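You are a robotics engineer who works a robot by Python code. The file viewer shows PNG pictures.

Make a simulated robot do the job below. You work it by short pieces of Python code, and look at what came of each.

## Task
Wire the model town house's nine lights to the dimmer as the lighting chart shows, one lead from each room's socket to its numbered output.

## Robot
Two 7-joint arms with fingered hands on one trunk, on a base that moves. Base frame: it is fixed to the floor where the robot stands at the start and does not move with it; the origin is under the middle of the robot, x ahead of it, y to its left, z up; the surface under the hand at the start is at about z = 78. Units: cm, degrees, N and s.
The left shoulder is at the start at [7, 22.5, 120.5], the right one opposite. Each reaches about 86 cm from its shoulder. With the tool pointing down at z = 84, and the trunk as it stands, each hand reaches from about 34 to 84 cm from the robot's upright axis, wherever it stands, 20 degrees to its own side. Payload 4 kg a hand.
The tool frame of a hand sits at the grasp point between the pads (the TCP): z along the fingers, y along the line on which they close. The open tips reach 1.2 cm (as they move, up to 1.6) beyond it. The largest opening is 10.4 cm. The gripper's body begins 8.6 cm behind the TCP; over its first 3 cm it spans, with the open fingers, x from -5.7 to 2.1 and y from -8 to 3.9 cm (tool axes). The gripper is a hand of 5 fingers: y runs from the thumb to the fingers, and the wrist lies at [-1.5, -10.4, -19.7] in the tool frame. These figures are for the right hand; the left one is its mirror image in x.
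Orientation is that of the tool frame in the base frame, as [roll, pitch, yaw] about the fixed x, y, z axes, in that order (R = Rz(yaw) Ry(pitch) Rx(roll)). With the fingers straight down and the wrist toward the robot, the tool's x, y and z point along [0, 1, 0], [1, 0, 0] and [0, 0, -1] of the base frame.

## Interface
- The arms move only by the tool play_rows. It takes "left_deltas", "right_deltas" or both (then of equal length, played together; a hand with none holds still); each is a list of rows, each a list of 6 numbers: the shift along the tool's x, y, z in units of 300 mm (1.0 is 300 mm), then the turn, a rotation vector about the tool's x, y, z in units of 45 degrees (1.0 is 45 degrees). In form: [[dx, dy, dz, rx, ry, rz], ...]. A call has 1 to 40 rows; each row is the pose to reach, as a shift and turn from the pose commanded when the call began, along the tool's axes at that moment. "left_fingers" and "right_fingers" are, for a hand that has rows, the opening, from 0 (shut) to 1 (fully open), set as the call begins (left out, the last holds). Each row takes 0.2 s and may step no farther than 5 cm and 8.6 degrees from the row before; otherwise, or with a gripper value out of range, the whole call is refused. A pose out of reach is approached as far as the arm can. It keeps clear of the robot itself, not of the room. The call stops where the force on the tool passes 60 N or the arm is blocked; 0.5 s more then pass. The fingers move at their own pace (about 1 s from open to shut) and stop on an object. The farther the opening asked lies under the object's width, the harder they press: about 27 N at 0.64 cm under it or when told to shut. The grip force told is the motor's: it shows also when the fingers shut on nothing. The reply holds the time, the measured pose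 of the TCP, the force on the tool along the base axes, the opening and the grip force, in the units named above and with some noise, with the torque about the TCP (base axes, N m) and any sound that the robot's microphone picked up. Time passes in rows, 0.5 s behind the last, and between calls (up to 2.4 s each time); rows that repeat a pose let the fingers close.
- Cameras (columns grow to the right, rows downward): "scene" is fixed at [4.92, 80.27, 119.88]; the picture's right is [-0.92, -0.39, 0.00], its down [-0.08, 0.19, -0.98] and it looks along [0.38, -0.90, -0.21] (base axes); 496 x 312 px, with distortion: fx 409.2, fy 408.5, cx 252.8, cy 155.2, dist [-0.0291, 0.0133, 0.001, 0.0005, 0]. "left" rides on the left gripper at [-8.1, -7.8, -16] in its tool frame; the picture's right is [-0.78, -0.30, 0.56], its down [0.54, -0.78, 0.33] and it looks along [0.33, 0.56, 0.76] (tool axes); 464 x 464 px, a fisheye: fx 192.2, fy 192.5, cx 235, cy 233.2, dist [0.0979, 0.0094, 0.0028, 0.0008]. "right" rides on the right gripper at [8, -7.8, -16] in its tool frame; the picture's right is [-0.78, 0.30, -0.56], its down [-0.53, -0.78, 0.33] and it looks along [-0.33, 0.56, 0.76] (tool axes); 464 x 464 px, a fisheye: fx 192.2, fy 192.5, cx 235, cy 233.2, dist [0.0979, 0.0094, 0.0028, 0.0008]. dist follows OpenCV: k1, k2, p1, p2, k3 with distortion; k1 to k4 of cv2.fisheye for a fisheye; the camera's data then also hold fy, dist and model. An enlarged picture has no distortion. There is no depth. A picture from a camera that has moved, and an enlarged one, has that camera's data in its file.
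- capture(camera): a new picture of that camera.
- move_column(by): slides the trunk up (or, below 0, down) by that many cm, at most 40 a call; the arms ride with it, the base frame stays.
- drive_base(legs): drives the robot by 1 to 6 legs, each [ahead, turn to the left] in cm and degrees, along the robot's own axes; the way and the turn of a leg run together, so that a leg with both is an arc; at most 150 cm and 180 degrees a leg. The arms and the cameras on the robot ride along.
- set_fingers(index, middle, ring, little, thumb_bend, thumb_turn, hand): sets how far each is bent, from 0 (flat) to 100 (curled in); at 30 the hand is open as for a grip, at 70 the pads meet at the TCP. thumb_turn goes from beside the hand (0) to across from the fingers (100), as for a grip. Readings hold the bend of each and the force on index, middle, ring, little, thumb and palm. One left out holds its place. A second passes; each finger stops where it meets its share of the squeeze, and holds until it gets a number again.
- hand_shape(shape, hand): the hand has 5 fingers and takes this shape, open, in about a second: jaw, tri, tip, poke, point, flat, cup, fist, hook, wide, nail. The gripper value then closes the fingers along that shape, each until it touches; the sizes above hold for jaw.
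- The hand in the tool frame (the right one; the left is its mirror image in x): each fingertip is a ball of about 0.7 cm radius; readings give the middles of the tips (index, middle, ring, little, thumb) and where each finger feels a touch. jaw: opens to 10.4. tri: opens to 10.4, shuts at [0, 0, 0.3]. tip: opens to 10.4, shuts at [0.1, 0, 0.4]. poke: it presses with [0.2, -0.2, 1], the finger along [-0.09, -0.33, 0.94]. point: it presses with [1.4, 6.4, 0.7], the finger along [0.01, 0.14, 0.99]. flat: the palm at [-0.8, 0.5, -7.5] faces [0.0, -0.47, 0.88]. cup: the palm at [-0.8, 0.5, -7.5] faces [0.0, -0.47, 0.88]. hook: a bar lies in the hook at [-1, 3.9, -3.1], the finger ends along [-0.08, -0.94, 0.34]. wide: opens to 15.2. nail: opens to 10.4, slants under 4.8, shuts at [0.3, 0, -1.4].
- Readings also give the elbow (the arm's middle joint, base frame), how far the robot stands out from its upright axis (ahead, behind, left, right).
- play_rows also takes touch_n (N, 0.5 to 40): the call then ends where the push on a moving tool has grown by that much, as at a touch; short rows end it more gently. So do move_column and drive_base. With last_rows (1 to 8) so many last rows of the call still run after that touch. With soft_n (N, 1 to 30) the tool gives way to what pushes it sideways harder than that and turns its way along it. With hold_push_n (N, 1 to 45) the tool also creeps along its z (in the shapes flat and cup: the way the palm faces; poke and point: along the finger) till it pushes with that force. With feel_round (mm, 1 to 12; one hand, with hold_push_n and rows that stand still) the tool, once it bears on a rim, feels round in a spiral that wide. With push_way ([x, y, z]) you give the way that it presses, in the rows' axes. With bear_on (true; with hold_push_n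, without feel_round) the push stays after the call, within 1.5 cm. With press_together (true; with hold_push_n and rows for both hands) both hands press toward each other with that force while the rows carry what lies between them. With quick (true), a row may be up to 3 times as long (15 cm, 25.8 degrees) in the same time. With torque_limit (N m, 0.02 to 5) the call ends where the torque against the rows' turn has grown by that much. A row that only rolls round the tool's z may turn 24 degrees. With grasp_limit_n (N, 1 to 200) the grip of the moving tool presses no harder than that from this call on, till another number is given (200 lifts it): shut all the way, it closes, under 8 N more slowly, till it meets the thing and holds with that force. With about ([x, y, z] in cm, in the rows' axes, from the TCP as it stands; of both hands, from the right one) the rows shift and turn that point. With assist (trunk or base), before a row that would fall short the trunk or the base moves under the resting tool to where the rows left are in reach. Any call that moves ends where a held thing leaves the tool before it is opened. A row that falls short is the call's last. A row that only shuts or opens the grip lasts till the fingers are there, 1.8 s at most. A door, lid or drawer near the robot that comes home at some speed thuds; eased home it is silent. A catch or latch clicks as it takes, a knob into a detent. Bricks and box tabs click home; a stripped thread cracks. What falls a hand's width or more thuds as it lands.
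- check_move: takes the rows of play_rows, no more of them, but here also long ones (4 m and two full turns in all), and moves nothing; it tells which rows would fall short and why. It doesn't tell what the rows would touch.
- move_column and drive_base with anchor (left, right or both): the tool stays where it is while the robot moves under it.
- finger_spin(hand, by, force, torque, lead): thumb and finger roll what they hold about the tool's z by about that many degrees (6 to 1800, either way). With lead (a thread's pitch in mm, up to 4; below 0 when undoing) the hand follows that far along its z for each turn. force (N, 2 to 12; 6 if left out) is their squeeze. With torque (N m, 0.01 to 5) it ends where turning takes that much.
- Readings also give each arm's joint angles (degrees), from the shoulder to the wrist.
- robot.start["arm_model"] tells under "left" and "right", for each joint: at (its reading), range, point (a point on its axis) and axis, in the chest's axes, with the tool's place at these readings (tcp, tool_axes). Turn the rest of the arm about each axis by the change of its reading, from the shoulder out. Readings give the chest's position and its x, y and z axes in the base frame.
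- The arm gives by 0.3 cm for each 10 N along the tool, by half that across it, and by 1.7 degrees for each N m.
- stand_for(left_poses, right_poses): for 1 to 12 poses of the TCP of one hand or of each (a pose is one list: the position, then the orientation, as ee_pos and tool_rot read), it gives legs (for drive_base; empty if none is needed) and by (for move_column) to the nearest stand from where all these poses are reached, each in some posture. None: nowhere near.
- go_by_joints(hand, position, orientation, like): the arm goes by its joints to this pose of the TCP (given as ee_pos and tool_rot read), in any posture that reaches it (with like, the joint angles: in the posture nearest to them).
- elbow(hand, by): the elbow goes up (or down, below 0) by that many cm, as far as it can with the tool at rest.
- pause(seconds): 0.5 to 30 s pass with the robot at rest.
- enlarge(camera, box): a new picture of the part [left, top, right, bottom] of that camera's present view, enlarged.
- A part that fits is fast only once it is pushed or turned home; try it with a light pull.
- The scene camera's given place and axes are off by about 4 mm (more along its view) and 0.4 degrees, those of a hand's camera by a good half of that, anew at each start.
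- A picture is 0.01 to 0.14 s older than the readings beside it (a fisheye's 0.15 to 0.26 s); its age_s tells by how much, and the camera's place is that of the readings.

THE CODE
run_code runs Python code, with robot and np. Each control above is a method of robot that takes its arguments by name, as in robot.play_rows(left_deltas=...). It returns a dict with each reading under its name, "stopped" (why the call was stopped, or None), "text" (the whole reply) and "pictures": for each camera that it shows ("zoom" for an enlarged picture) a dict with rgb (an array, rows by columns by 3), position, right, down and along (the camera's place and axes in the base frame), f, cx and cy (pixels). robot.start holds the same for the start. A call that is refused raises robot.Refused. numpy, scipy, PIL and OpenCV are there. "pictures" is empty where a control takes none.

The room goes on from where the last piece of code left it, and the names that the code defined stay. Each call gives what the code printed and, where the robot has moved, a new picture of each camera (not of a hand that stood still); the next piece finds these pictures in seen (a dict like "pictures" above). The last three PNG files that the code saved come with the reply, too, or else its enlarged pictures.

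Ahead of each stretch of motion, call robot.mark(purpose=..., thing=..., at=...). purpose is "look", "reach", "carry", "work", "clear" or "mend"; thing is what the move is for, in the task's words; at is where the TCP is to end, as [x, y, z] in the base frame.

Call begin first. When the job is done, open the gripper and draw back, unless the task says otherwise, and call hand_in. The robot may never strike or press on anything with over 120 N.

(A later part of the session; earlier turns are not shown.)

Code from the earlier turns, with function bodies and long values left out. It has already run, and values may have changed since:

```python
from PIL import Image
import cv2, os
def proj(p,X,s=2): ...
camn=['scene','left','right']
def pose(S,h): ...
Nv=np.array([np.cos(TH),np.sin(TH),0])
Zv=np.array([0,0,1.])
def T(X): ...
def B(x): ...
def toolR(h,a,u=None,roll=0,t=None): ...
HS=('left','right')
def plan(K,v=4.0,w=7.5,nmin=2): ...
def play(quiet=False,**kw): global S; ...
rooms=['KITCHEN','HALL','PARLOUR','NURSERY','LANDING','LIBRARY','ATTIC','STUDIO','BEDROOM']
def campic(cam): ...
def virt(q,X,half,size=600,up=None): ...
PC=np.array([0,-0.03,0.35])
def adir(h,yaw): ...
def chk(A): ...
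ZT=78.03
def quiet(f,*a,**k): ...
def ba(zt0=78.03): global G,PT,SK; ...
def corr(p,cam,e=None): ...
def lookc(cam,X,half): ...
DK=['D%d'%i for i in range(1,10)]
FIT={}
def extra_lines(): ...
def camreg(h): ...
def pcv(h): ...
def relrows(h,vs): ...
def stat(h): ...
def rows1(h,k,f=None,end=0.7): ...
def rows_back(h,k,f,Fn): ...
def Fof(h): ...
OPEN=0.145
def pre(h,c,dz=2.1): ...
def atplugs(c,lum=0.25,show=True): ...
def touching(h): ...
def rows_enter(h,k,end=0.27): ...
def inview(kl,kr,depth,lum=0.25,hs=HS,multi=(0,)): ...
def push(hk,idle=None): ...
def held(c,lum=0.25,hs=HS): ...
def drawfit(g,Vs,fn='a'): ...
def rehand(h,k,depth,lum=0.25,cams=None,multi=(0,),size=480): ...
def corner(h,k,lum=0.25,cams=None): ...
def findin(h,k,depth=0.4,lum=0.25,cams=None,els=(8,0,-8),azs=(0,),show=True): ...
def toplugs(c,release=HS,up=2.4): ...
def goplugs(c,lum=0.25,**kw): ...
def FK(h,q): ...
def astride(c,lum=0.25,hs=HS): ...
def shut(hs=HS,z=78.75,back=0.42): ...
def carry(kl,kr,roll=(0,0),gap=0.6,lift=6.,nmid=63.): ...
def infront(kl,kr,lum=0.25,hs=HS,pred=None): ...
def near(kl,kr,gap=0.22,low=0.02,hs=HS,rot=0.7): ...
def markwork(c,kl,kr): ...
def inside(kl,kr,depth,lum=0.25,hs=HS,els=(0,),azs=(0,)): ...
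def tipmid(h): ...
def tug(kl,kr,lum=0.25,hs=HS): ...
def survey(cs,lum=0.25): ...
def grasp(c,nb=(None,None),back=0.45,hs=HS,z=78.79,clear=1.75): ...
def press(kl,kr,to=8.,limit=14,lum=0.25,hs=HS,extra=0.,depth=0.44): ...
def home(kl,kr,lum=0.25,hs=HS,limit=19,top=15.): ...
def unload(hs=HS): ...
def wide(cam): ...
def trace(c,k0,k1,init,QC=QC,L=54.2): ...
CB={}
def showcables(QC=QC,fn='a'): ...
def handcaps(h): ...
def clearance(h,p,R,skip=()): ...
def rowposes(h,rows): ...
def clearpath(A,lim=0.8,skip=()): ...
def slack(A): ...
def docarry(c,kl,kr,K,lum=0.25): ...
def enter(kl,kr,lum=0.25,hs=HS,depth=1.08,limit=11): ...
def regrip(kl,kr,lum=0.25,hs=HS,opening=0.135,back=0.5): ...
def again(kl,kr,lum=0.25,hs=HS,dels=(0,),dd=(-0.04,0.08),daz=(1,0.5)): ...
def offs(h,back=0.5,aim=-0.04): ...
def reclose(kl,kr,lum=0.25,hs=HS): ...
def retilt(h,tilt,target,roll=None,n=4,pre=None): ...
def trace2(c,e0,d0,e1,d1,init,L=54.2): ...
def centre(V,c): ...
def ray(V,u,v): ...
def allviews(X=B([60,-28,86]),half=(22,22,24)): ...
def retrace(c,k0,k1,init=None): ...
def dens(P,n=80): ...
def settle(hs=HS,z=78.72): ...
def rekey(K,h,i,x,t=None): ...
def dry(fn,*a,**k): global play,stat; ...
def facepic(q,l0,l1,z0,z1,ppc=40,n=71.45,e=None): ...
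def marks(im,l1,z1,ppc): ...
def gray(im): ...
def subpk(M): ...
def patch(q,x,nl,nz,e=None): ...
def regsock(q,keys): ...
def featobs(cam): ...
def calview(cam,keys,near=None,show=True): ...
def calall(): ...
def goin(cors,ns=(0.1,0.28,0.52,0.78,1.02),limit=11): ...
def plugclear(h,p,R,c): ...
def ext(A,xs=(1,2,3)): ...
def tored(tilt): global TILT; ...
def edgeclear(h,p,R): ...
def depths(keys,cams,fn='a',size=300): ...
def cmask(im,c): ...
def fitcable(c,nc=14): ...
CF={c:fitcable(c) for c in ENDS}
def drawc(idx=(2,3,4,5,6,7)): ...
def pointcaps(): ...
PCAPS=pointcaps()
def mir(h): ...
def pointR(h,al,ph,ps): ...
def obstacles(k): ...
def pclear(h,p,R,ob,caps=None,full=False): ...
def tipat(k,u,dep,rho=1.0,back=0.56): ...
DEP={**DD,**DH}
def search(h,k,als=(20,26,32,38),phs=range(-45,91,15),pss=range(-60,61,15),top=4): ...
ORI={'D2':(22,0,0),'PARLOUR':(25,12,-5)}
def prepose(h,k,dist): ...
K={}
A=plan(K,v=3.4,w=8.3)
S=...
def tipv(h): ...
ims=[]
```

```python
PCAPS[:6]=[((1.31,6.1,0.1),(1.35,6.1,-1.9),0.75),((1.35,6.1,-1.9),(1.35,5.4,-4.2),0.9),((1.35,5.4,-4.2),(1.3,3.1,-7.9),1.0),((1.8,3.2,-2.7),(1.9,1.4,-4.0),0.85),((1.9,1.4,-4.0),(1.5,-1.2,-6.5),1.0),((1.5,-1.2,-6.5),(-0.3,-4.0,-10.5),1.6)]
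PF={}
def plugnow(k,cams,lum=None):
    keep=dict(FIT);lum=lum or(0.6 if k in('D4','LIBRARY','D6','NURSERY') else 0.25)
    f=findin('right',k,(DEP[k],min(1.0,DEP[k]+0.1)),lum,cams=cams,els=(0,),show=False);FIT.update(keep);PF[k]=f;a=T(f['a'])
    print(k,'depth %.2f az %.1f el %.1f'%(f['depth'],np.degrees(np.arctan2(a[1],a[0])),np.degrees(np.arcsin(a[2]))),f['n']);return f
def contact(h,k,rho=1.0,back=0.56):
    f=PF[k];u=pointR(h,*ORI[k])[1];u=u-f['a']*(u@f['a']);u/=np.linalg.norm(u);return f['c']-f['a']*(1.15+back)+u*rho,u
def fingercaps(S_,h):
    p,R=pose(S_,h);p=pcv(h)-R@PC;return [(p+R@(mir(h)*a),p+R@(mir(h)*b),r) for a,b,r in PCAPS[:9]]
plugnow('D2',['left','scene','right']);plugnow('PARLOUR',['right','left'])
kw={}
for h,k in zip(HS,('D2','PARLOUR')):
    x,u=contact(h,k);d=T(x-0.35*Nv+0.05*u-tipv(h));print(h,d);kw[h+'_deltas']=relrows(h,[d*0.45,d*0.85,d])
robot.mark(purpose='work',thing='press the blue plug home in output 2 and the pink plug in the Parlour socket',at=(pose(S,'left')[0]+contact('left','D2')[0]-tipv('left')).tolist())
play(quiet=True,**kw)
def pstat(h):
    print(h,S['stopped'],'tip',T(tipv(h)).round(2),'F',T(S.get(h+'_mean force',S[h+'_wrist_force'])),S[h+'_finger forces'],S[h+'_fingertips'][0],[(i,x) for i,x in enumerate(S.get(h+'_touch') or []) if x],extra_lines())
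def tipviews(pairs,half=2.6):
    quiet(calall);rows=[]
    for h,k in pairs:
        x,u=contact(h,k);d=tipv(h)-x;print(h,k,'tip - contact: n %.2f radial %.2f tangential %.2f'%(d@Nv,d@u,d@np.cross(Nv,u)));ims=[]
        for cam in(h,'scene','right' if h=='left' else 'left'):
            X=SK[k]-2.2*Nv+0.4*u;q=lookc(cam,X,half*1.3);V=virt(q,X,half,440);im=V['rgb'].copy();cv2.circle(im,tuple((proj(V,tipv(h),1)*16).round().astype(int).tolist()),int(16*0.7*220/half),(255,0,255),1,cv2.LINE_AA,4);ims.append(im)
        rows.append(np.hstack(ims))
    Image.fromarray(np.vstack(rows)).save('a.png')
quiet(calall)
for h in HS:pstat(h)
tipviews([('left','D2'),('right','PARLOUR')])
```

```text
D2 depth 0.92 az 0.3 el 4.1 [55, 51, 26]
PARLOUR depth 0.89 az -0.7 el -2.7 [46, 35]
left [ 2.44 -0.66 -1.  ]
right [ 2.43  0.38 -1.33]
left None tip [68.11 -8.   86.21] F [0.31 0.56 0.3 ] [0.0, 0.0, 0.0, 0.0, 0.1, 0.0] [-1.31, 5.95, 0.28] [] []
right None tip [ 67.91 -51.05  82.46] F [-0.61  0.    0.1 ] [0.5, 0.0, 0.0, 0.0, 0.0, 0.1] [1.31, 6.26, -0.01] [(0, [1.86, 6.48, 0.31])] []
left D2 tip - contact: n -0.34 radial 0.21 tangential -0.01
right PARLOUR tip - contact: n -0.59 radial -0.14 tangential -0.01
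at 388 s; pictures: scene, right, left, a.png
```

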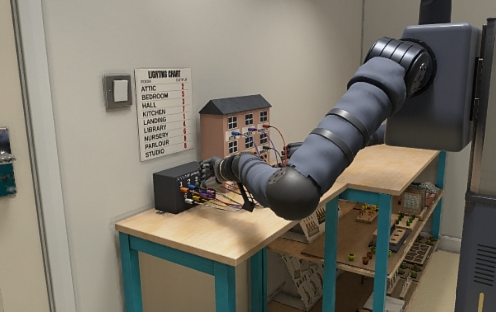

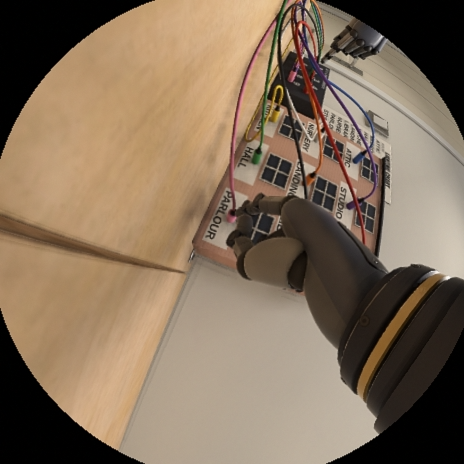

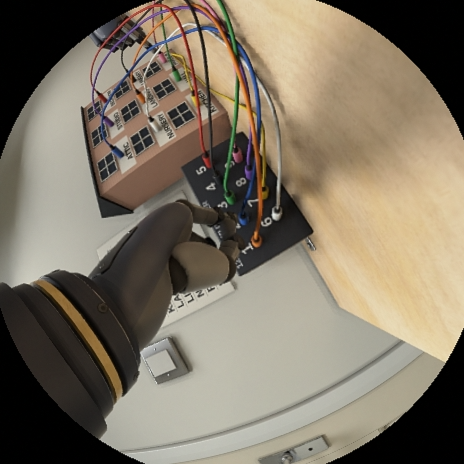

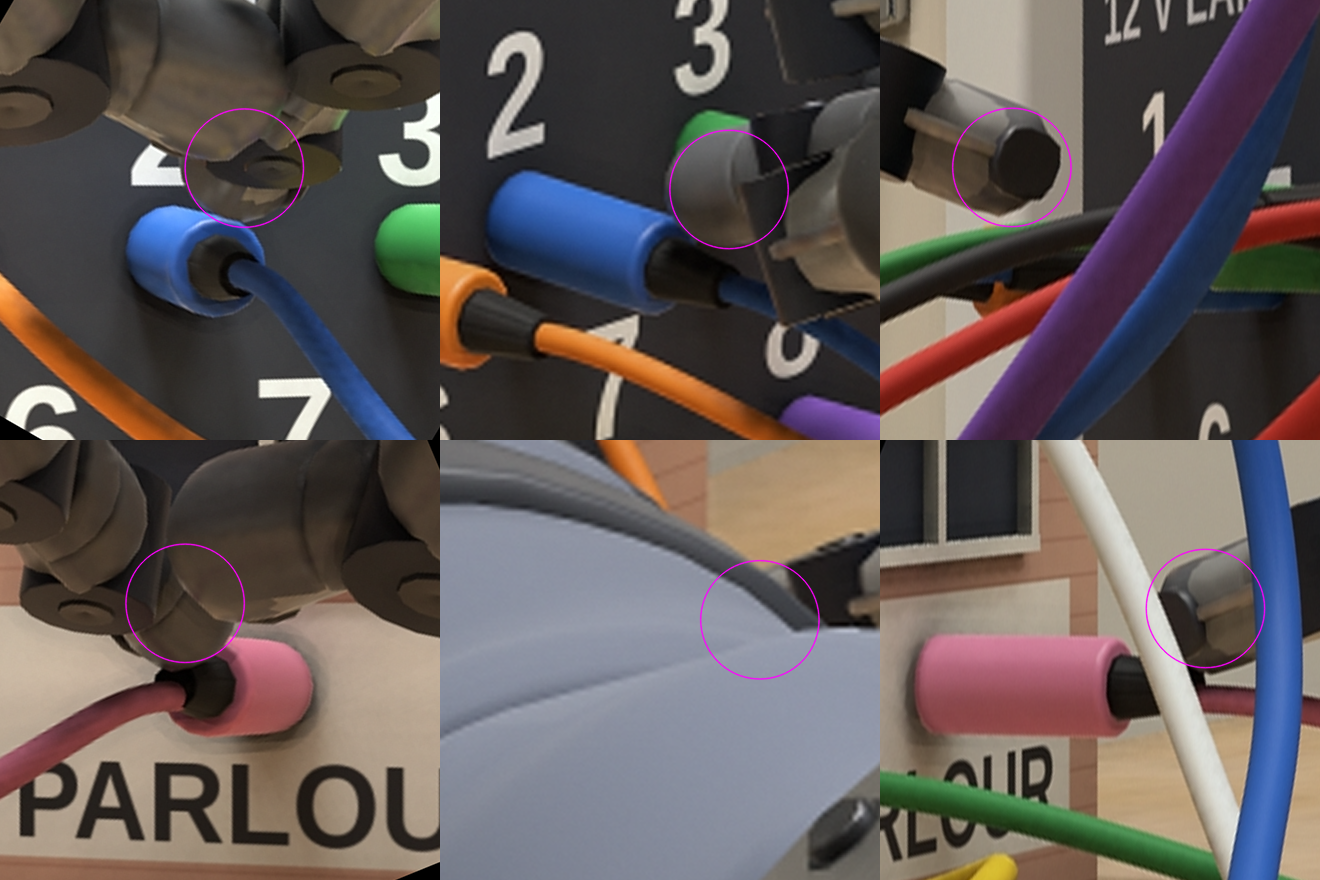

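```python
def pressrows(h,k,rho=0.8,go=0.95,n=5):
    x,u=contact(h,k,rho,0.58);d=T(x-tipv(h));uu=T(u);g=d[0];side=d*[0,1,1]
    return [side*0.8+[g*0.5,0,0],side+[g,0,0]]+[side+[g+go*w,0,0]-uu*0.13*w for w in(0.36,0.72,1,1)]
play(quiet=True,**{h+'_deltas':relrows(h,pressrows(h,k)) for h,k in zip(HS,('D2','PARLOUR'))})
quiet(calall)
for h in HS:pstat(h)
plugnow('D2',['left','scene','right']);plugnow('PARLOUR',['right','left'])
tipviews([('left','D2'),('right','PARLOUR')])
```

```text
left None tip [68.98 -8.94 85.83] F [-0.08 -0.12  0.2 ] [0.8, 0.0, 0.0, 0.0, 0.0, 0.0] [-1.46, 6.62, -0.45] [(0, [-1.71, 6.37, 0.0])] []
right None tip [ 69.48 -50.93  82.24] F [-0.92  1.27  3.1 ] [3.2, 0.1, 0.0, 0.1, 0.0, 0.0] [1.31, 6.26, -0.01] [(0, [1.75, 6.36, 0.3])] []
D2 depth 0.83 az 1.2 el 4.1 [38, 35, 14]
PARLOUR depth 0.94 az 1.0 el 1.5 [19, 23]
left D2 tip - contact: n 0.62 radial -0.23 tangential 0.90
right PARLOUR tip - contact: n 1.01 radial -0.11 tangential -0.22
at 390 s; pictures: scene, right, left, a.png
```

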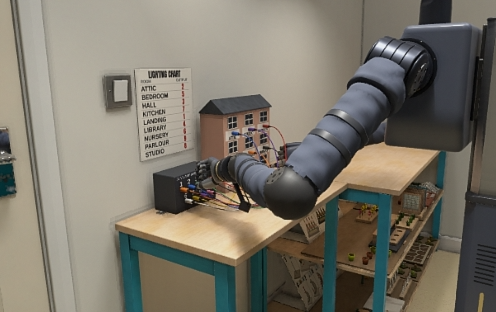

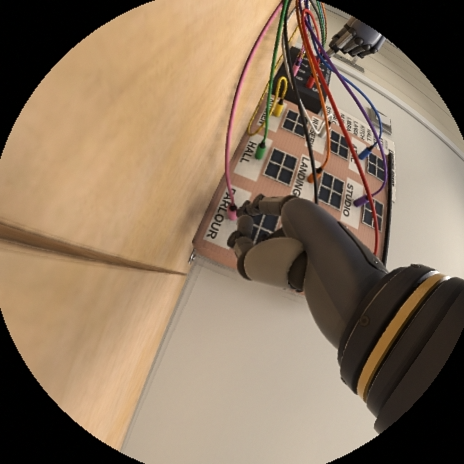

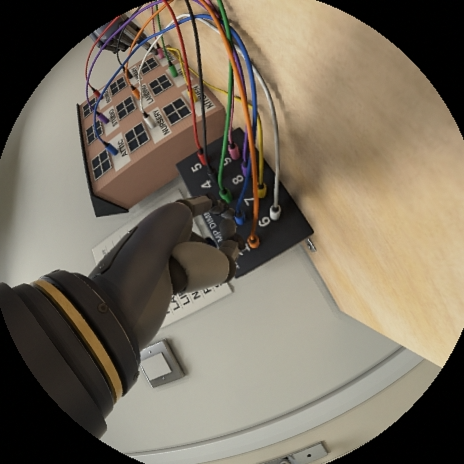

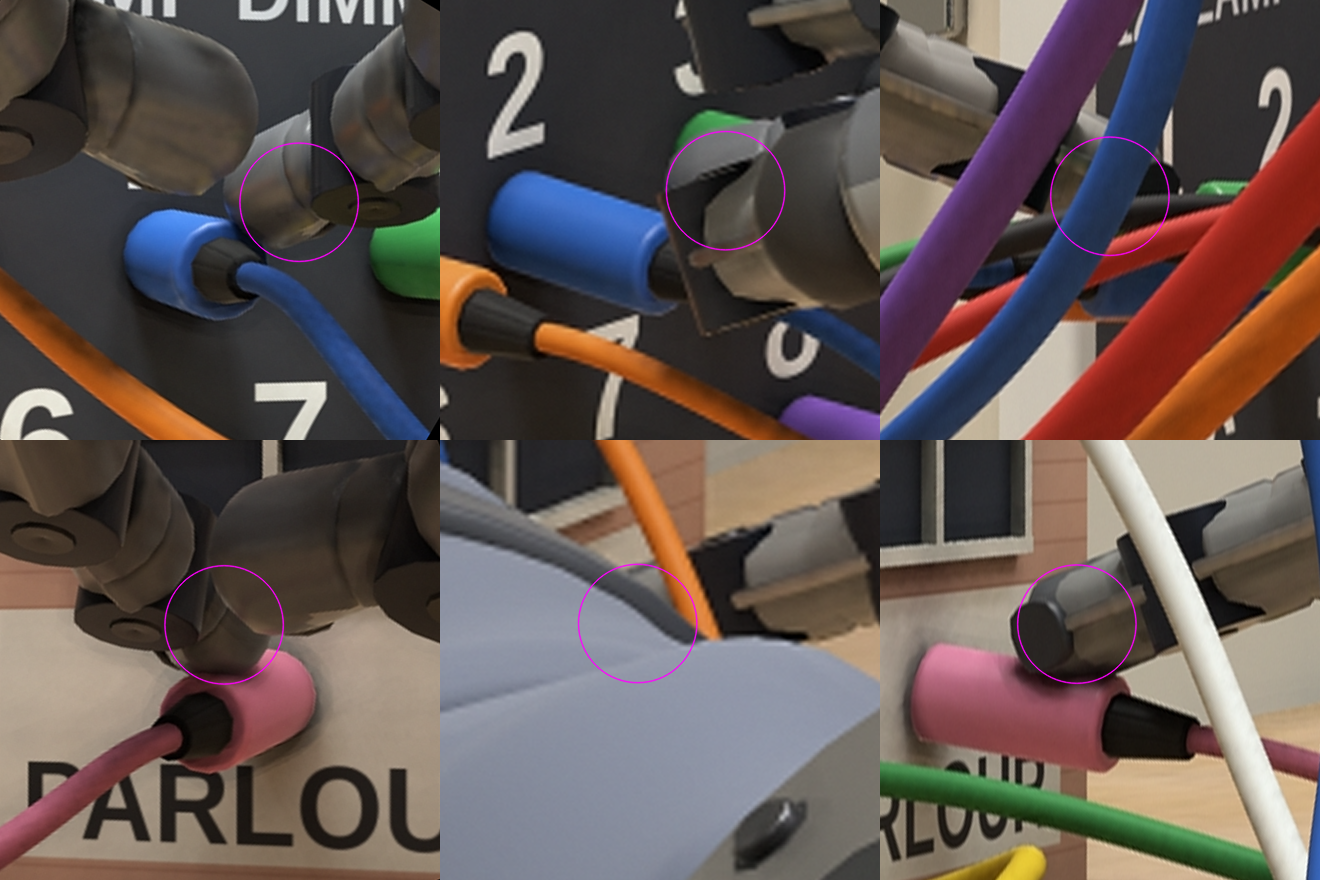

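```python
def plugset(k,dep,el,az=0.):
    a=B([1,np.tan(np.radians(az)),np.tan(np.radians(el))]);a/=np.linalg.norm(a);PF[k]={'a':a,'c':SK[k]+0.15*Nv+a*(dep-0.15-2.15),'depth':dep}
plugset('D2',0.9,4.1,0.5);plugset('PARLOUR',0.89,3.5,0.5)
kw={}
for h,k in zip(HS,('D2','PARLOUR')):
    x,u=contact(h,k,0.5,0.85);d=T(x-tipv(h));uu=T(u);print(h,d)
    kw[h+'_deltas']=relrows(h,[d*[0.4,0.1,0]+uu*0.25,d*[1.05,0.6,0]+uu*0.25,d*[1.05,1,0.5],d,d])
robot.mark(purpose='mend',thing='fingertips back behind the plugs in output 2 and the Parlour socket',at=(pose(S,'left')[0]+contact('left','D2',0.5,0.85)[0]-tipv('left')).tolist())
play(quiet=True,**kw);quiet(calall)
for h in HS:pstat(h)
tipviews([('left','D2'),('right','PARLOUR')],2.0)
```

```text
left [-0.81  0.88 -0.35]
right [-1.35 -0.1  -0.53]
left None tip [68.45 -7.86 85.83] F [-1.94 -1.13  2.5 ] [3.5, 0.0, 0.0, 0.0, 0.0, 0.1] [-1.31, 6.42, 0.02] [(0, [-1.74, 6.94, 0.53])] []
right None tip [ 68.1  -51.25  81.87] F [-2.42  0.51  2.1 ] [3.5, 0.0, 0.0, 0.1, 0.0, 0.1] [1.31, 6.26, -0.01] [(0, [1.73, 6.81, 0.48])] []
left D2 tip - contact: n 0.02 radial -0.16 tangential -0.21
right PARLOUR tip - contact: n -0.30 radial -0.30 tangential 0.19
at 391 s; pictures: scene, right, left, a.png
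```

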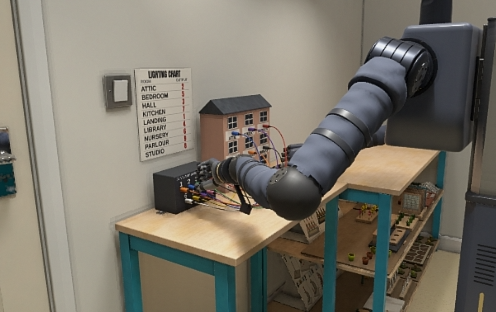

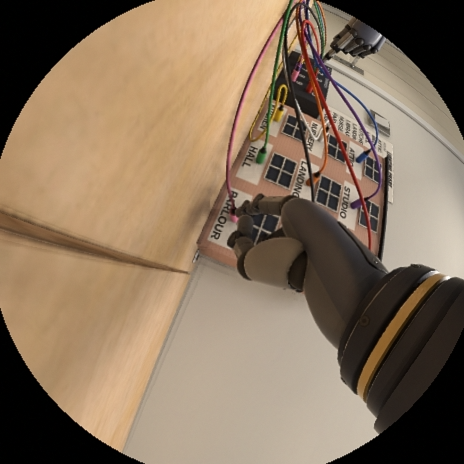

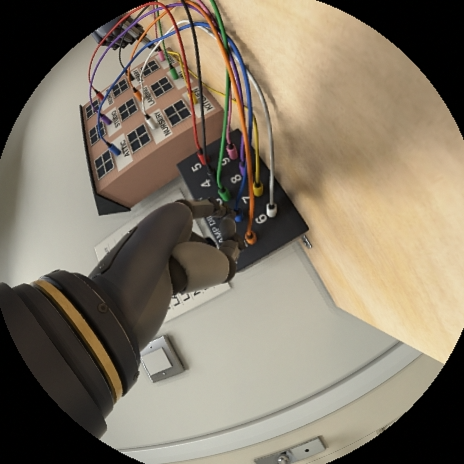

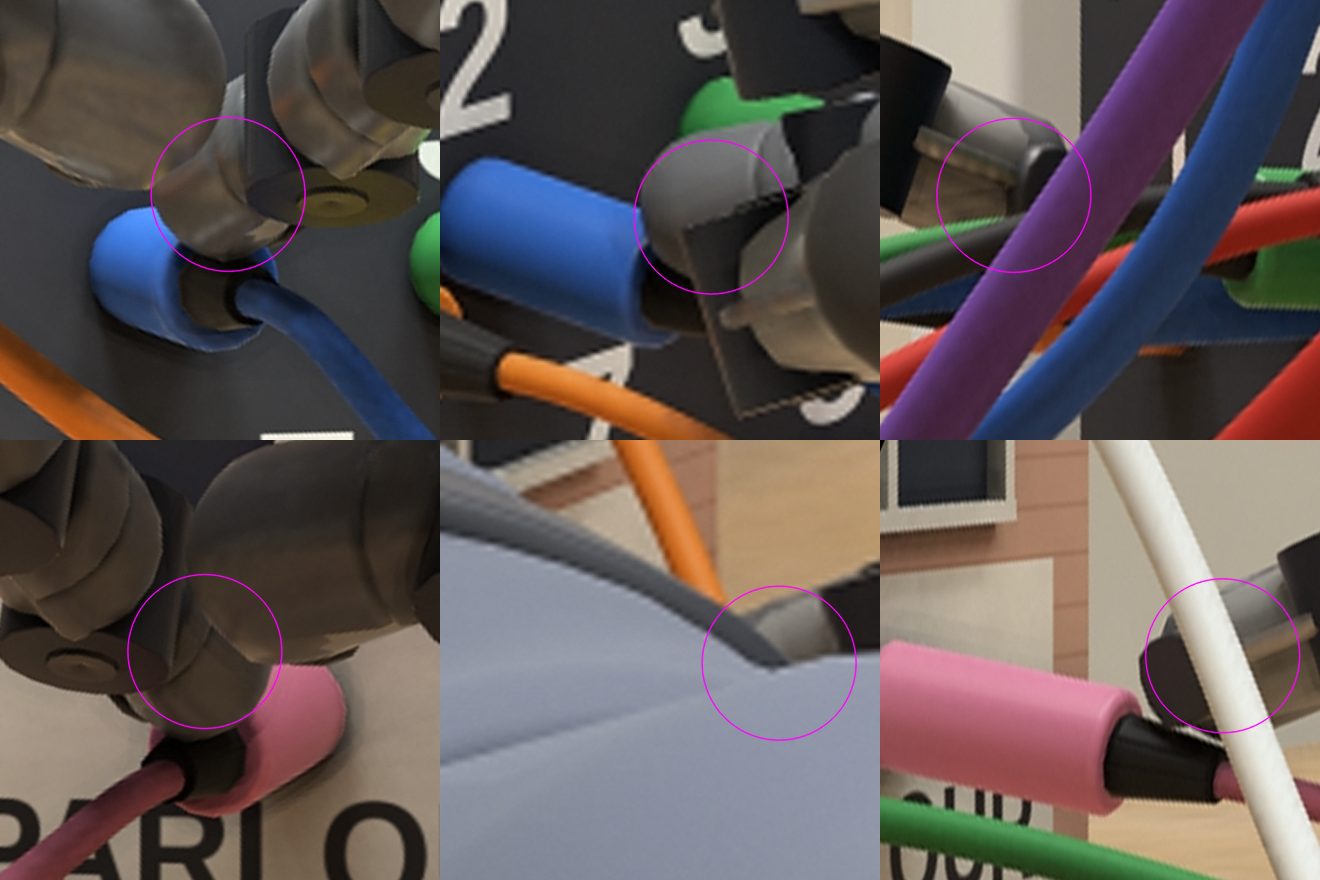

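```python
def tipcaps(w=0.145,ext=False):
    """right-hand capsules in shape tip at opening w; ext: middle, ring and little stretched out of the way"""
    y=0.72+w*5.2;s=np.clip((y-0.8)/5,0,1);i=np.array([0.05+0.55*s,y,0.38]);t=np.array([0,-y-0.03,0.28])
    dip=i+[0.05,1.25-1.7*s,-1.0-0.5*s];pip=np.array([0.4+0.3*s,4.0+0.7*min(1,2*s),-2.9-0.6*s]);ip=t+[0,-0.8+1.3*s,-2.05];mcp=np.array([0,-3.0-0.8*s,-5.2])
    C=[(i,dip,0.7),(dip,pip,0.88),(pip,(0.9,3.1,-7.9),1.0),(t,ip,0.8),(ip,mcp,0.95),(mcp,(-0.5,-4.0,-10),1.6)]
    for x,pip,mcp in((-1.1,(3.2,-3.3),(3.2,-8.1)),(-2.8,(3.1,-3.8),(2.9,-8.5)),(-4.4,(2.7,-5.0),(2.4,-9.0))):
        if ext:C+=[((x,mcp[0]+3.9,mcp[1]+2.0),(x,)+mcp,1.0),((x,mcp[0]+3.9,mcp[1]+2.0),(x,mcp[0]+7.5,mcp[1]+4.0),0.85)]
        else:C+=[((x,)+pip,(x,)+mcp,1.0),((x,)+pip,(x,pip[0]-2.8,pip[1]),0.9)]
        C+=[((x,)+mcp,(-1.5+0.5*(x+1.5),-4.5,-14.5),1.4)]
    return C+PCAPS[-4:]
def pinchpose(h,k,t,ro,yaw=90,back=0.5,dep=None):
    R=toolR(h,adir(h,yaw),roll=ro,t=t);return SK[k]+Nv*((dep or DEP[k])-2.15-back)-R@PC,R
def psearch(h,k,ext=False,top=4):
    ob=obstacles(k);L=[];C=tipcaps(0.145,ext)
    for t in(56,60,64,68,72,76):
        for ro in range(-30,71,10):
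            p,R=pinchpose(h,k,t,ro);al=[x for s in(Nv*0.4,-R[:,2]*2) for x in pclear(h,p+s,R,ob,C,True)]
            hard=min([x[0] for x in al if x[1] not in CB]+[1]);soft=min([x[0] for x in al if x[1] in CB]+[1])
            cam=T(p+R@(mir(h)*[8,-7.8,-16]))[2]-1.9-ZT
            L.append((min(soft,0.3)+3*min(hard-0.1,0)+3*min(cam-0.4,0)+0.02*min(t,70)-0.004*abs(ro),t,ro,sorted(al)[:2]))
    L.sort(key=lambda x:-x[0]);print(h,k,'ext' if ext else '',[x[1:] for x in L[:top]])
for k in('D2','D1','D6','D7','D8','KITCHEN','NURSERY','ATTIC'):psearch('left',k,top=3)
for k in('D6','D7','D8'):psearch('left',k,True,top=3)
for k in('PARLOUR','HALL','ATTIC','NURSERY'):psearch('right',k,top=3)
```

```text
left D2  [(68, 20, [(-0.3, 'orange', 4), (-0.01, 'orange', 5)]), (56, 10, [(-0.08, 'D3', 1), (0.1, 'D3', 0)]), (64, 20, [(-0.21, 'orange', 4), (0.05, 'D1', 3)])]
left D1  [(68, 20, [(0.16, 'D2', 1), (0.21, 'face', 3)]), (64, 20, [(0.21, 'face', 3), (0.22, 'D2', 1)]), (64, 30, [(0.21, 'face', 3), (0.27, 'face', 0)])]
left D6  [(68, -20, [(-0.94, 'blue', 10), (-0.88, 'blue', 7)]), (68, -10, [(-1.0, 'blue', 7), (-0.92, 'yellow', 1)]), (64, -10, [(-0.93, 'yellow', 1), (-0.84, 'blue', 7)])]
left D7  [(68, -10, [(-0.97, 'purple', 1), (-0.95, 'green', 10)]), (64, -10, [(-1.04, 'blue', 5), (-0.95, 'purple', 1)]), (60, -30, [(-1.05, 'black', 8), (-0.98, 'black', 9)])]
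left D8  [(60, 10, [(-0.52, 'blue', 5), (-0.46, 'black', 2)]), (56, 10, [(-0.49, 'black', 7), (-0.44, 'blue', 5)]), (64, 0, [(-0.89, 'black', 7), (-0.76, 'black', 15)])]
left KITCHEN  [(64, 0, [(-1.11, 'white', 12), (-1.09, 'blue', 15)]), (56, -10, [(-0.93, 'blue', 14), (-0.92, 'blue', 11)]), (56, 20, [(-0.91, 'blue', 15), (-0.88, 'white', 12)])]
left NURSERY  [(64, -20, [(0.15, 'face', 3), (0.21, 'face', 0)]), (60, -20, [(0.15, 'face', 3), (0.22, 'face', 0)]), (68, -20, [(0.13, 'blue', 15), (0.15, 'face', 3)])]
left ATTIC  [(72, 0, [(0.15, 'face', 3), (0.19, 'face', 0)]), (76, 0, [(0.15, 'face', 3), (0.18, 'face', 0)]), (68, 0, [(0.15, 'face', 3), (0.2, 'face', 0)])]
left D6 ext [(56, 20, [(-0.1, 'blue', 1), (0.05, 'blue', 2)]), (56, 10, [(-0.06, 'D7', 1), (0.11, 'D7', 0)]), (60, 10, [(-0.1, 'D7', 1), (0.08, 'D7', 0)])]
left D7 ext [(68, -10, [(-0.97, 'purple', 1), (-0.95, 'black', 6)]), (64, -10, [(-1.04, 'blue', 5), (-0.98, 'red', 7)]), (72, -20, [(-1.32, 'green', 15), (-1.31, 'blue', 5)])]
left D8 ext [(64, -10, [(-0.99, 'black', 15), (-0.94, 'pink', 1)]), (72, -20, [(-1.1, 'green', 5), (-1.01, 'red', 6)]), (56, 10, [(-0.44, 'blue', 5), (-0.27, 'black', 2)])]
right PARLOUR  [(68, -10, [(-1.03, 'black', 8), (-1.01, 'black', 11)]), (72, -30, [(-1.21, 'red', 14), (-1.17, 'black', 11)]), (68, -20, [(-1.24, 'red', 14), (-1.16, 'black', 8)])]
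right HALL  [(60, 0, [(-1.14, 'orange', 8), (-1.08, 'orange', 15)]), (64, -10, [(-1.3, 'purple', 8), (-1.3, 'purple', 11)]), (64, 0, [(-1.35, 'orange', 8), (-1.3, 'red', 5)])]
right ATTIC  [(72, 0, [(0.15, 'face', 3), (0.19, 'face', 0)]), (76, 0, [(0.15, 'face', 3), (0.18, 'face', 0)]), (68, 0, [(0.15, 'face', 3), (0.2, 'face', 0)])]
right NURSERY  [(76, -10, [(0.15, 'face', 3), (0.19, 'face', 0)]), (72, -10, [(0.11, 'blue', 5), (0.15, 'face', 3)]), (68, -10, [(0.02, 'blue', 5), (0.15, 'face', 3)])]
at 391 s; pictures: none, as the robot has not moved
```

```python
PO={'D1':(68,18),'D2':(66,12),'PARLOUR':(59,14)}
K={}
for h,k,e in zip(HS,('D1','PARLOUR'),([64.8,-3.9,88.2],[65.0,-56.3,84.6])):
    p0,R0=pose(S,h);R1=pinchpose(h,k,*PO[k])[1];d=pointR(h,*ORI['D2' if h=='left' else k])[2]
    K[h]=[(0.3,p0-d*0.9+Zv*0.5,R0),(1,B(e)-R1@PC,R1)]
A=plan(K,v=3.0,w=8.3)
for h,k in zip(HS,('D2','PARLOUR')):
    ob=obstacles(k);P=rowposes(h,A[h+'_deltas']);print(h,[pclear(h,p,R,ob) for p,R in P],pclear(h,*P[-1],ob,tipcaps(1.0)))
if chk(A):
    robot.mark(purpose='mend',thing='change from the fingertip to a pinch for the short plugs',at=K['left'][-1][1].tolist())
    play(quiet=True,**A)
    for h in HS:S=robot.hand_shape(shape='tip',hand=h)
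    for h in HS:stat(h)
    def fingercaps(S_,h):
        p,R=pose(S_,h);p=pcv(h)-R@PC;w=max(0,(S_[h+'_fingertips'][0][1]-0.72)/5.2)
        return [(p+R@(mir(h)*a),p+R@(mir(h)*b),r) for a,b,r in tipcaps(w)[:9]]
    quiet(calall)
    DD=depths(['D1','D2','D6','D7','D8','D9'],['left','scene','right'],'a');DH=depths(['PARLOUR','HALL','KITCHEN','NURSERY','ATTIC','BEDROOM'],['right','left','scene'],'b')
```

```text
left [(0.4, 'blue', 0), (0.72, 'blue', 0), (0.83, 'blue', 0), (1.07, 'blue', 0), (1.77, 'blue', 0), (2.66, 'blue', 0), (3.11, 'green', 0), (3.51, 'green', 0), (3.68, 'green', 0)] (3.88, 'table', 17)
right [(0.22, 'pink', 0), (0.54, 'pink', 0), (0.73, 'pink', 0), (1.01, 'pink', 0), (1.48, 'black', 2), (1.27, 'black', 2), (1.01, 'black', 1), (0.78, 'black', 1), (0.68, 'black', 1)] (1.19, 'black', 1)
9 rows; every row is in reach
None pc [65.05 -3.82 88.  ] F [-0.28 -0.15 -1.4 ] [0.0, 0.0] [] [[-0.14, 5.84, 0.16], [0.08, -6.02, 0.24]] []
None pc [ 65.12 -56.31  84.39] F [ 0.05 -0.9   0.  ] [0.1, 0.0] [] [[0.07, 5.77, 0.16], [0.15, -5.5, 0.29]] []
D1 depth 1.05 az 2.7 el 1.0 [45, 27, 20]
D2 depth 0.99 az 0.1 el 5.5 [52, 21, 19]
D6 depth 0.95 az 3.2 el 1.0 [59, 54, 21]
D7 depth 0.95 az 0.1 el 0.3 [51, 46, 16]
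D8 depth 0.84 az 0.4 el 1.4 [50, 35, 25]
D9 depth 0.90 az -1.4 el -0.6 [28, 1, 38]
PARLOUR depth 0.86 az -0.5 el 4.5 [62, 54, 3]
HALL depth 0.91 az 0.5 el 1.8 [57, 51, 0]
KITCHEN depth 0.94 az -2.7 el 2.0 [53, 42, 0]
NURSERY depth 0.91 az 0.6 el 2.3 [37, 29, 33]
ATTIC depth 0.95 az 0.5 el 2.0 [52, 52, 57]
BEDROOM depth 0.99 az 4.5 el 0.3 [0, 52, 50]
at 428 s; pictures: scene, right, left, a.png, b.png
```

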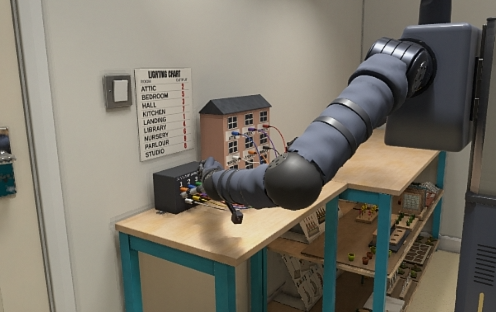

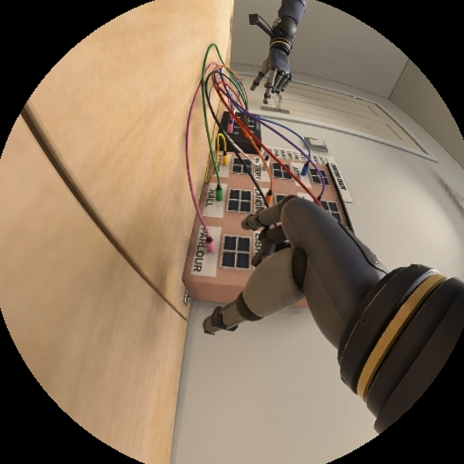

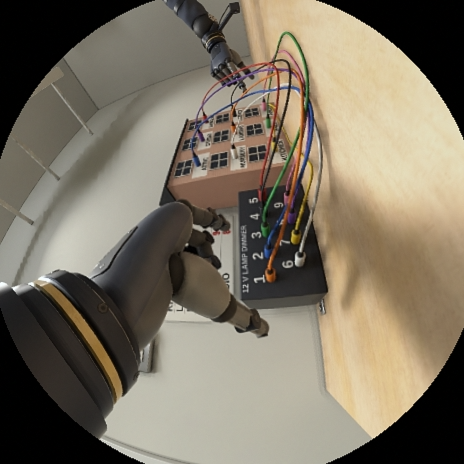

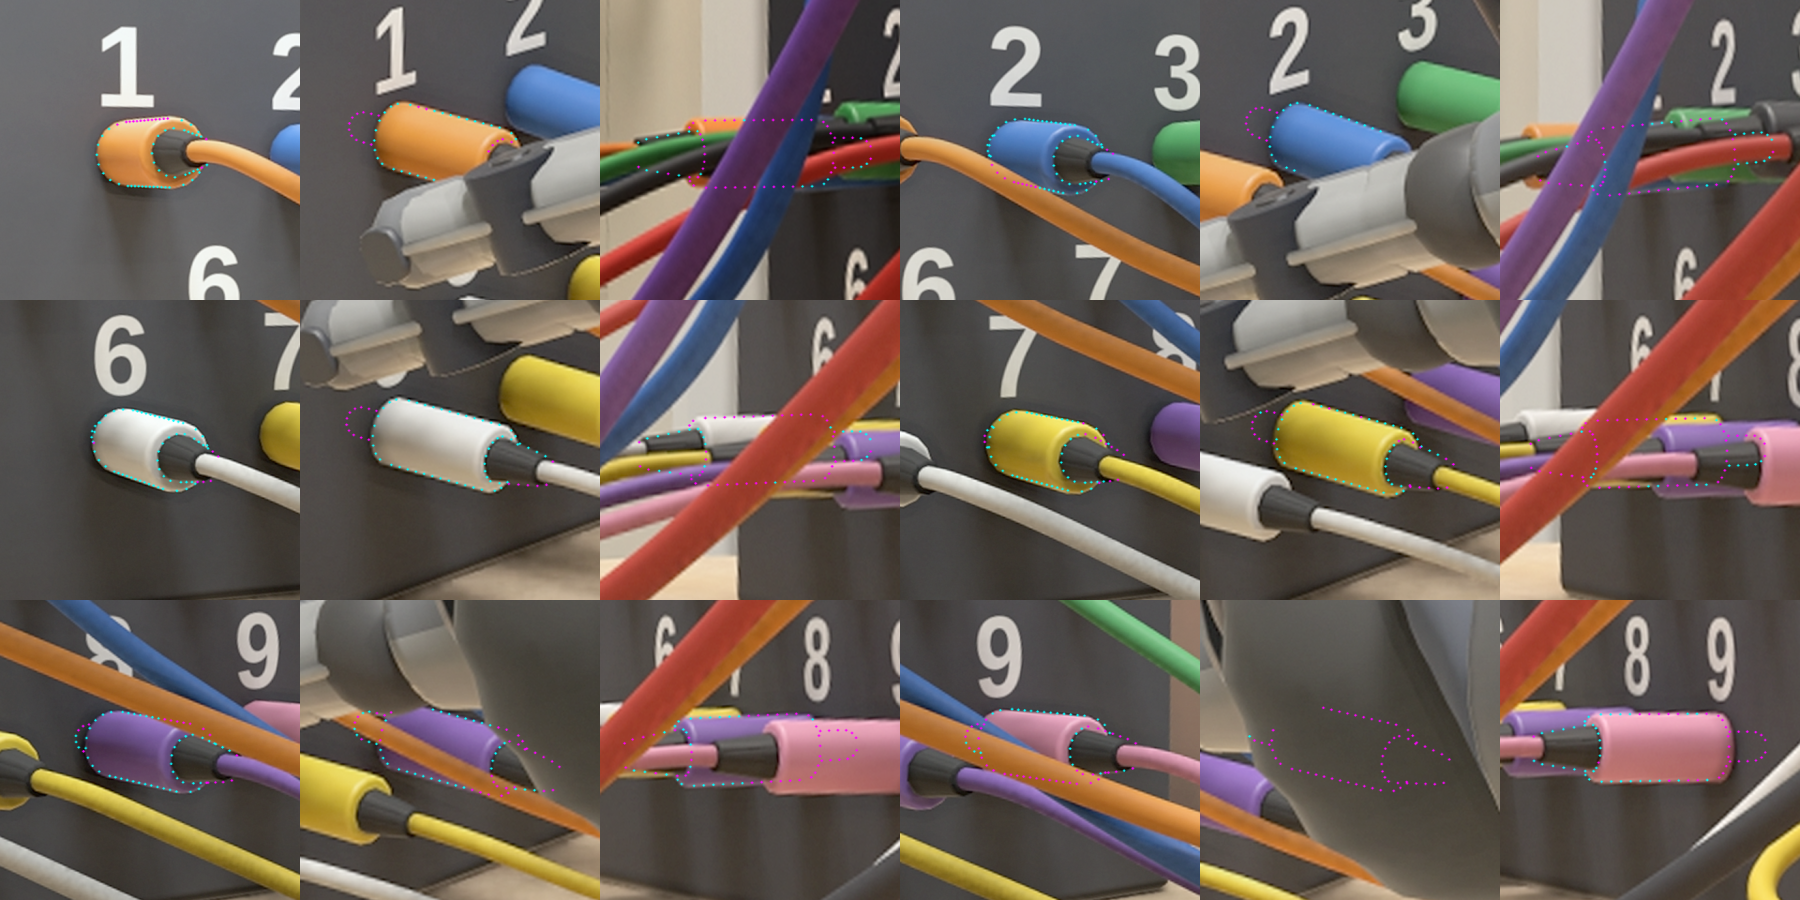

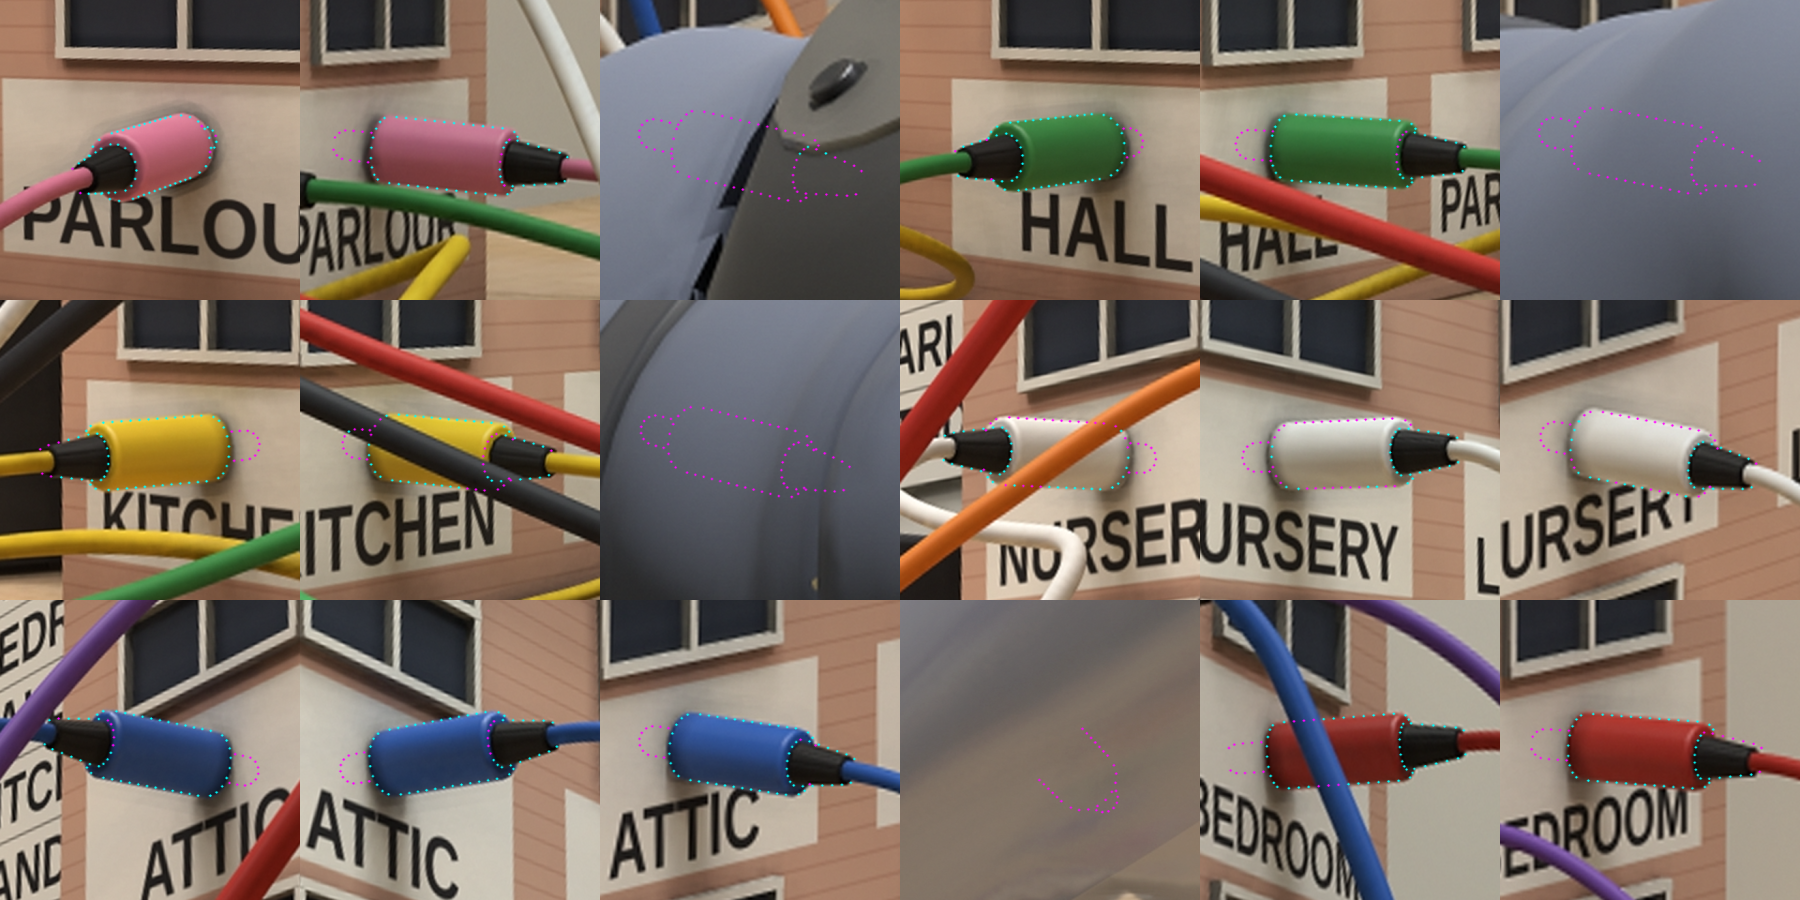

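```python
def frontgap(k,cam,show=None):
    pic=corr(campic(cam),cam);d=SK[k]-pic['position'];d/=np.linalg.norm(d);s=np.sqrt(1-(d@Nv)**2)
    if s<0.45 or d@pic['along']<0.3:return None
    q=lookc(cam,SK[k]-0.6*Nv,1.7);P=corr(q,cam);e=np.cross(d,Nv);e/=np.linalg.norm(e)
    ts=np.arange(-1.2,1.3,0.01);ws=np.arange(-0.9,0.91,0.01);X=SK[k]+ts[None,:,None]*Nv/1.+ws[:,None,None]*e
    m=proj(P,X,1).astype(np.float32);im=cv2.remap(q['rgb'],m[...,0],m[...,1],cv2.INTER_CUBIC)
    return im,s,abs(d@Nv)
tiles={}
for k in DK+rooms:
    for cam in camn:
        try:o=frontgap(k,cam)
        except Exception:o=None
        if o:tiles[k,cam]=o
def sheet(keys,fn):
    rows=[]
    for cam in('scene','left','right'):
        r=[]
        for k in keys:
            im=np.zeros((181,200,3),np.uint8)
            if (k,cam) in tiles:
                t,s,c=tiles[k,cam];im=t[:,50:250].copy()
                for g,col in((0,(0,255,0)),(0.2,(255,0,0))):
                    x=int(round(70+100*((0.48*c+0.1)/s-0.1/1.-g)));cv2.line(im,(x,60),(x,80),col,1);cv2.line(im,(x,100),(x,120),col,1)
            cv2.putText(im,k[:7],(2,14),0,0.5,(255,255,255),1);r.append(im)
        rows.append(np.hstack(r))
    Image.fromarray(np.vstack(rows)).save(fn+'.png')
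sheet(DK,'a');sheet(rooms,'b')
```

```text
at 433 s; pictures: a.png, b.png
```

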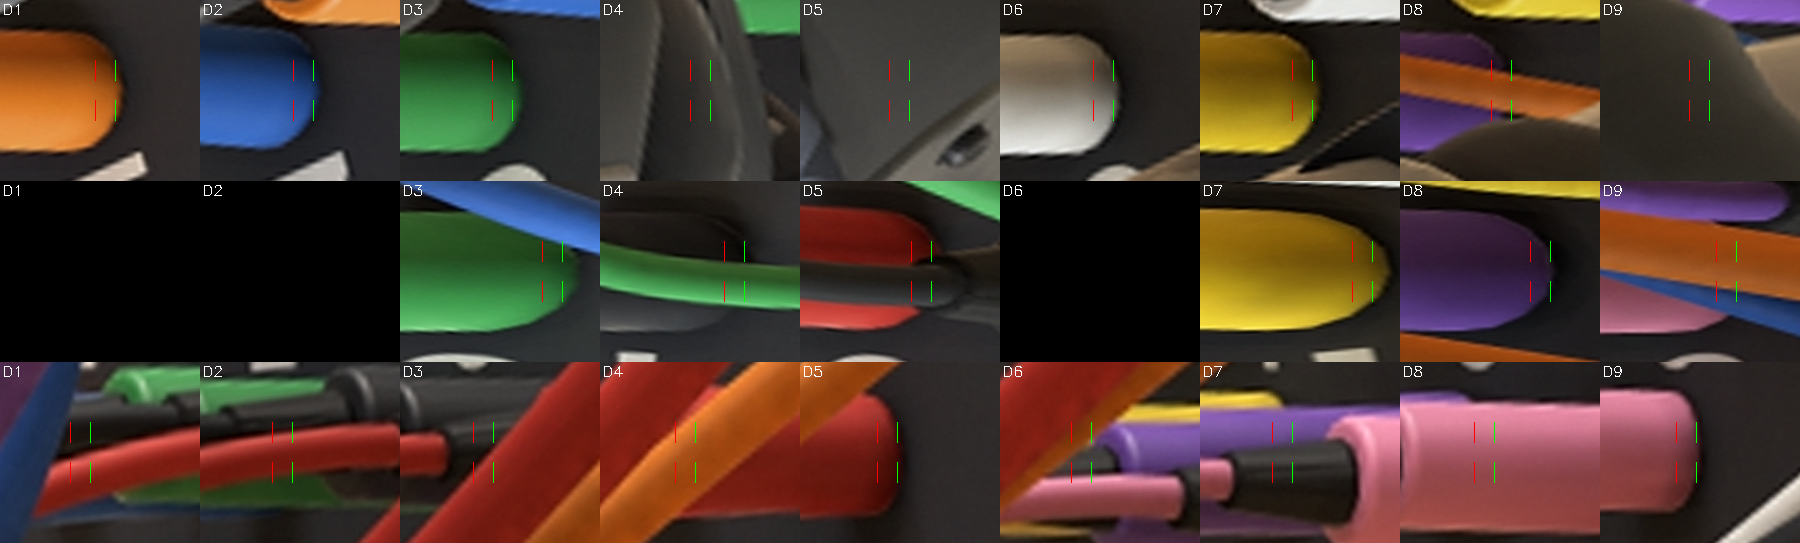

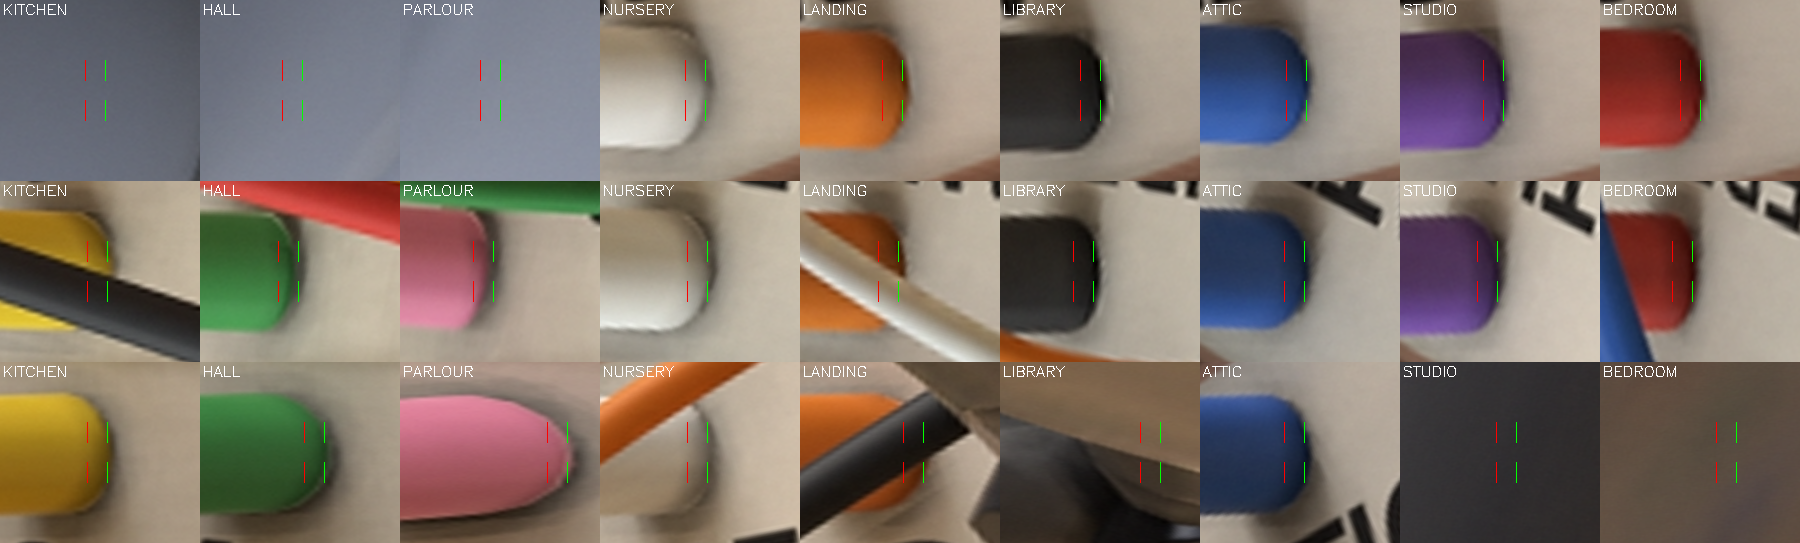

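```python
DEP.update({k:0.99 for k in DEP});DEP.update(D8=0.86,PARLOUR=0.88,HALL=0.93)
VW=[wide('left'),wide('right'),lookc('left',B([62,-14,82]),9),lookc('left',B([64,-13,83]),5),lookc('right',B([62,-45,86]),8),lookc('right',B([62,-16,83]),9),lookc('scene',B([62,-14,82]),13)];PW=[corr(q,q['cam']) for q in VW]
for c in('green','blue','red','pink','purple','orange'):CF[c]=fitcable(c);CB[c]=dens(CF[c],110)
CF['black']=dens(CB['black'],70);drawc((2,3,4,5,6,0))
for c in('blue','green','black','red','pink','purple'):print(c,np.round(CF[c][[0,3,6,9,13]],1).tolist())
```

```text
green len 54.1
blue len 54.2
red len 54.4
pink len 55.3
purple len 55.1
orange len 54.1
blue [[68.1, -8.0, 85.2], [65.9, -7.9, 84.6], [63.8, -7.9, 83.8], [61.7, -8.4, 82.7], [59.4, -9.8, 81.2]]
green [[68.1, -11.4, 85.2], [65.8, -11.4, 85.0], [63.6, -11.5, 84.1], [61.5, -12.0, 82.9], [59.1, -13.3, 81.4]]
black [[68.1, -14.8, 85.2], [65.8, -15.0, 84.8], [63.7, -15.5, 84.0], [61.7, -16.4, 83.0], [59.5, -18.3, 81.8]]
red [[68.1, -18.2, 85.2], [66.1, -18.5, 84.7], [63.8, -19.0, 83.9], [61.6, -19.9, 82.9], [59.4, -22.0, 81.8]]
pink [[68.1, -16.5, 81.2], [66.1, -16.3, 81.3], [63.9, -16.0, 80.8], [61.6, -15.8, 80.1], [58.5, -16.4, 79.2]]
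purple [[68.1, -13.1, 81.2], [65.8, -12.7, 81.1], [63.7, -12.9, 80.5], [61.7, -13.7, 79.8], [59.2, -15.4, 79.1]]
at 435 s; pictures: a.png
```

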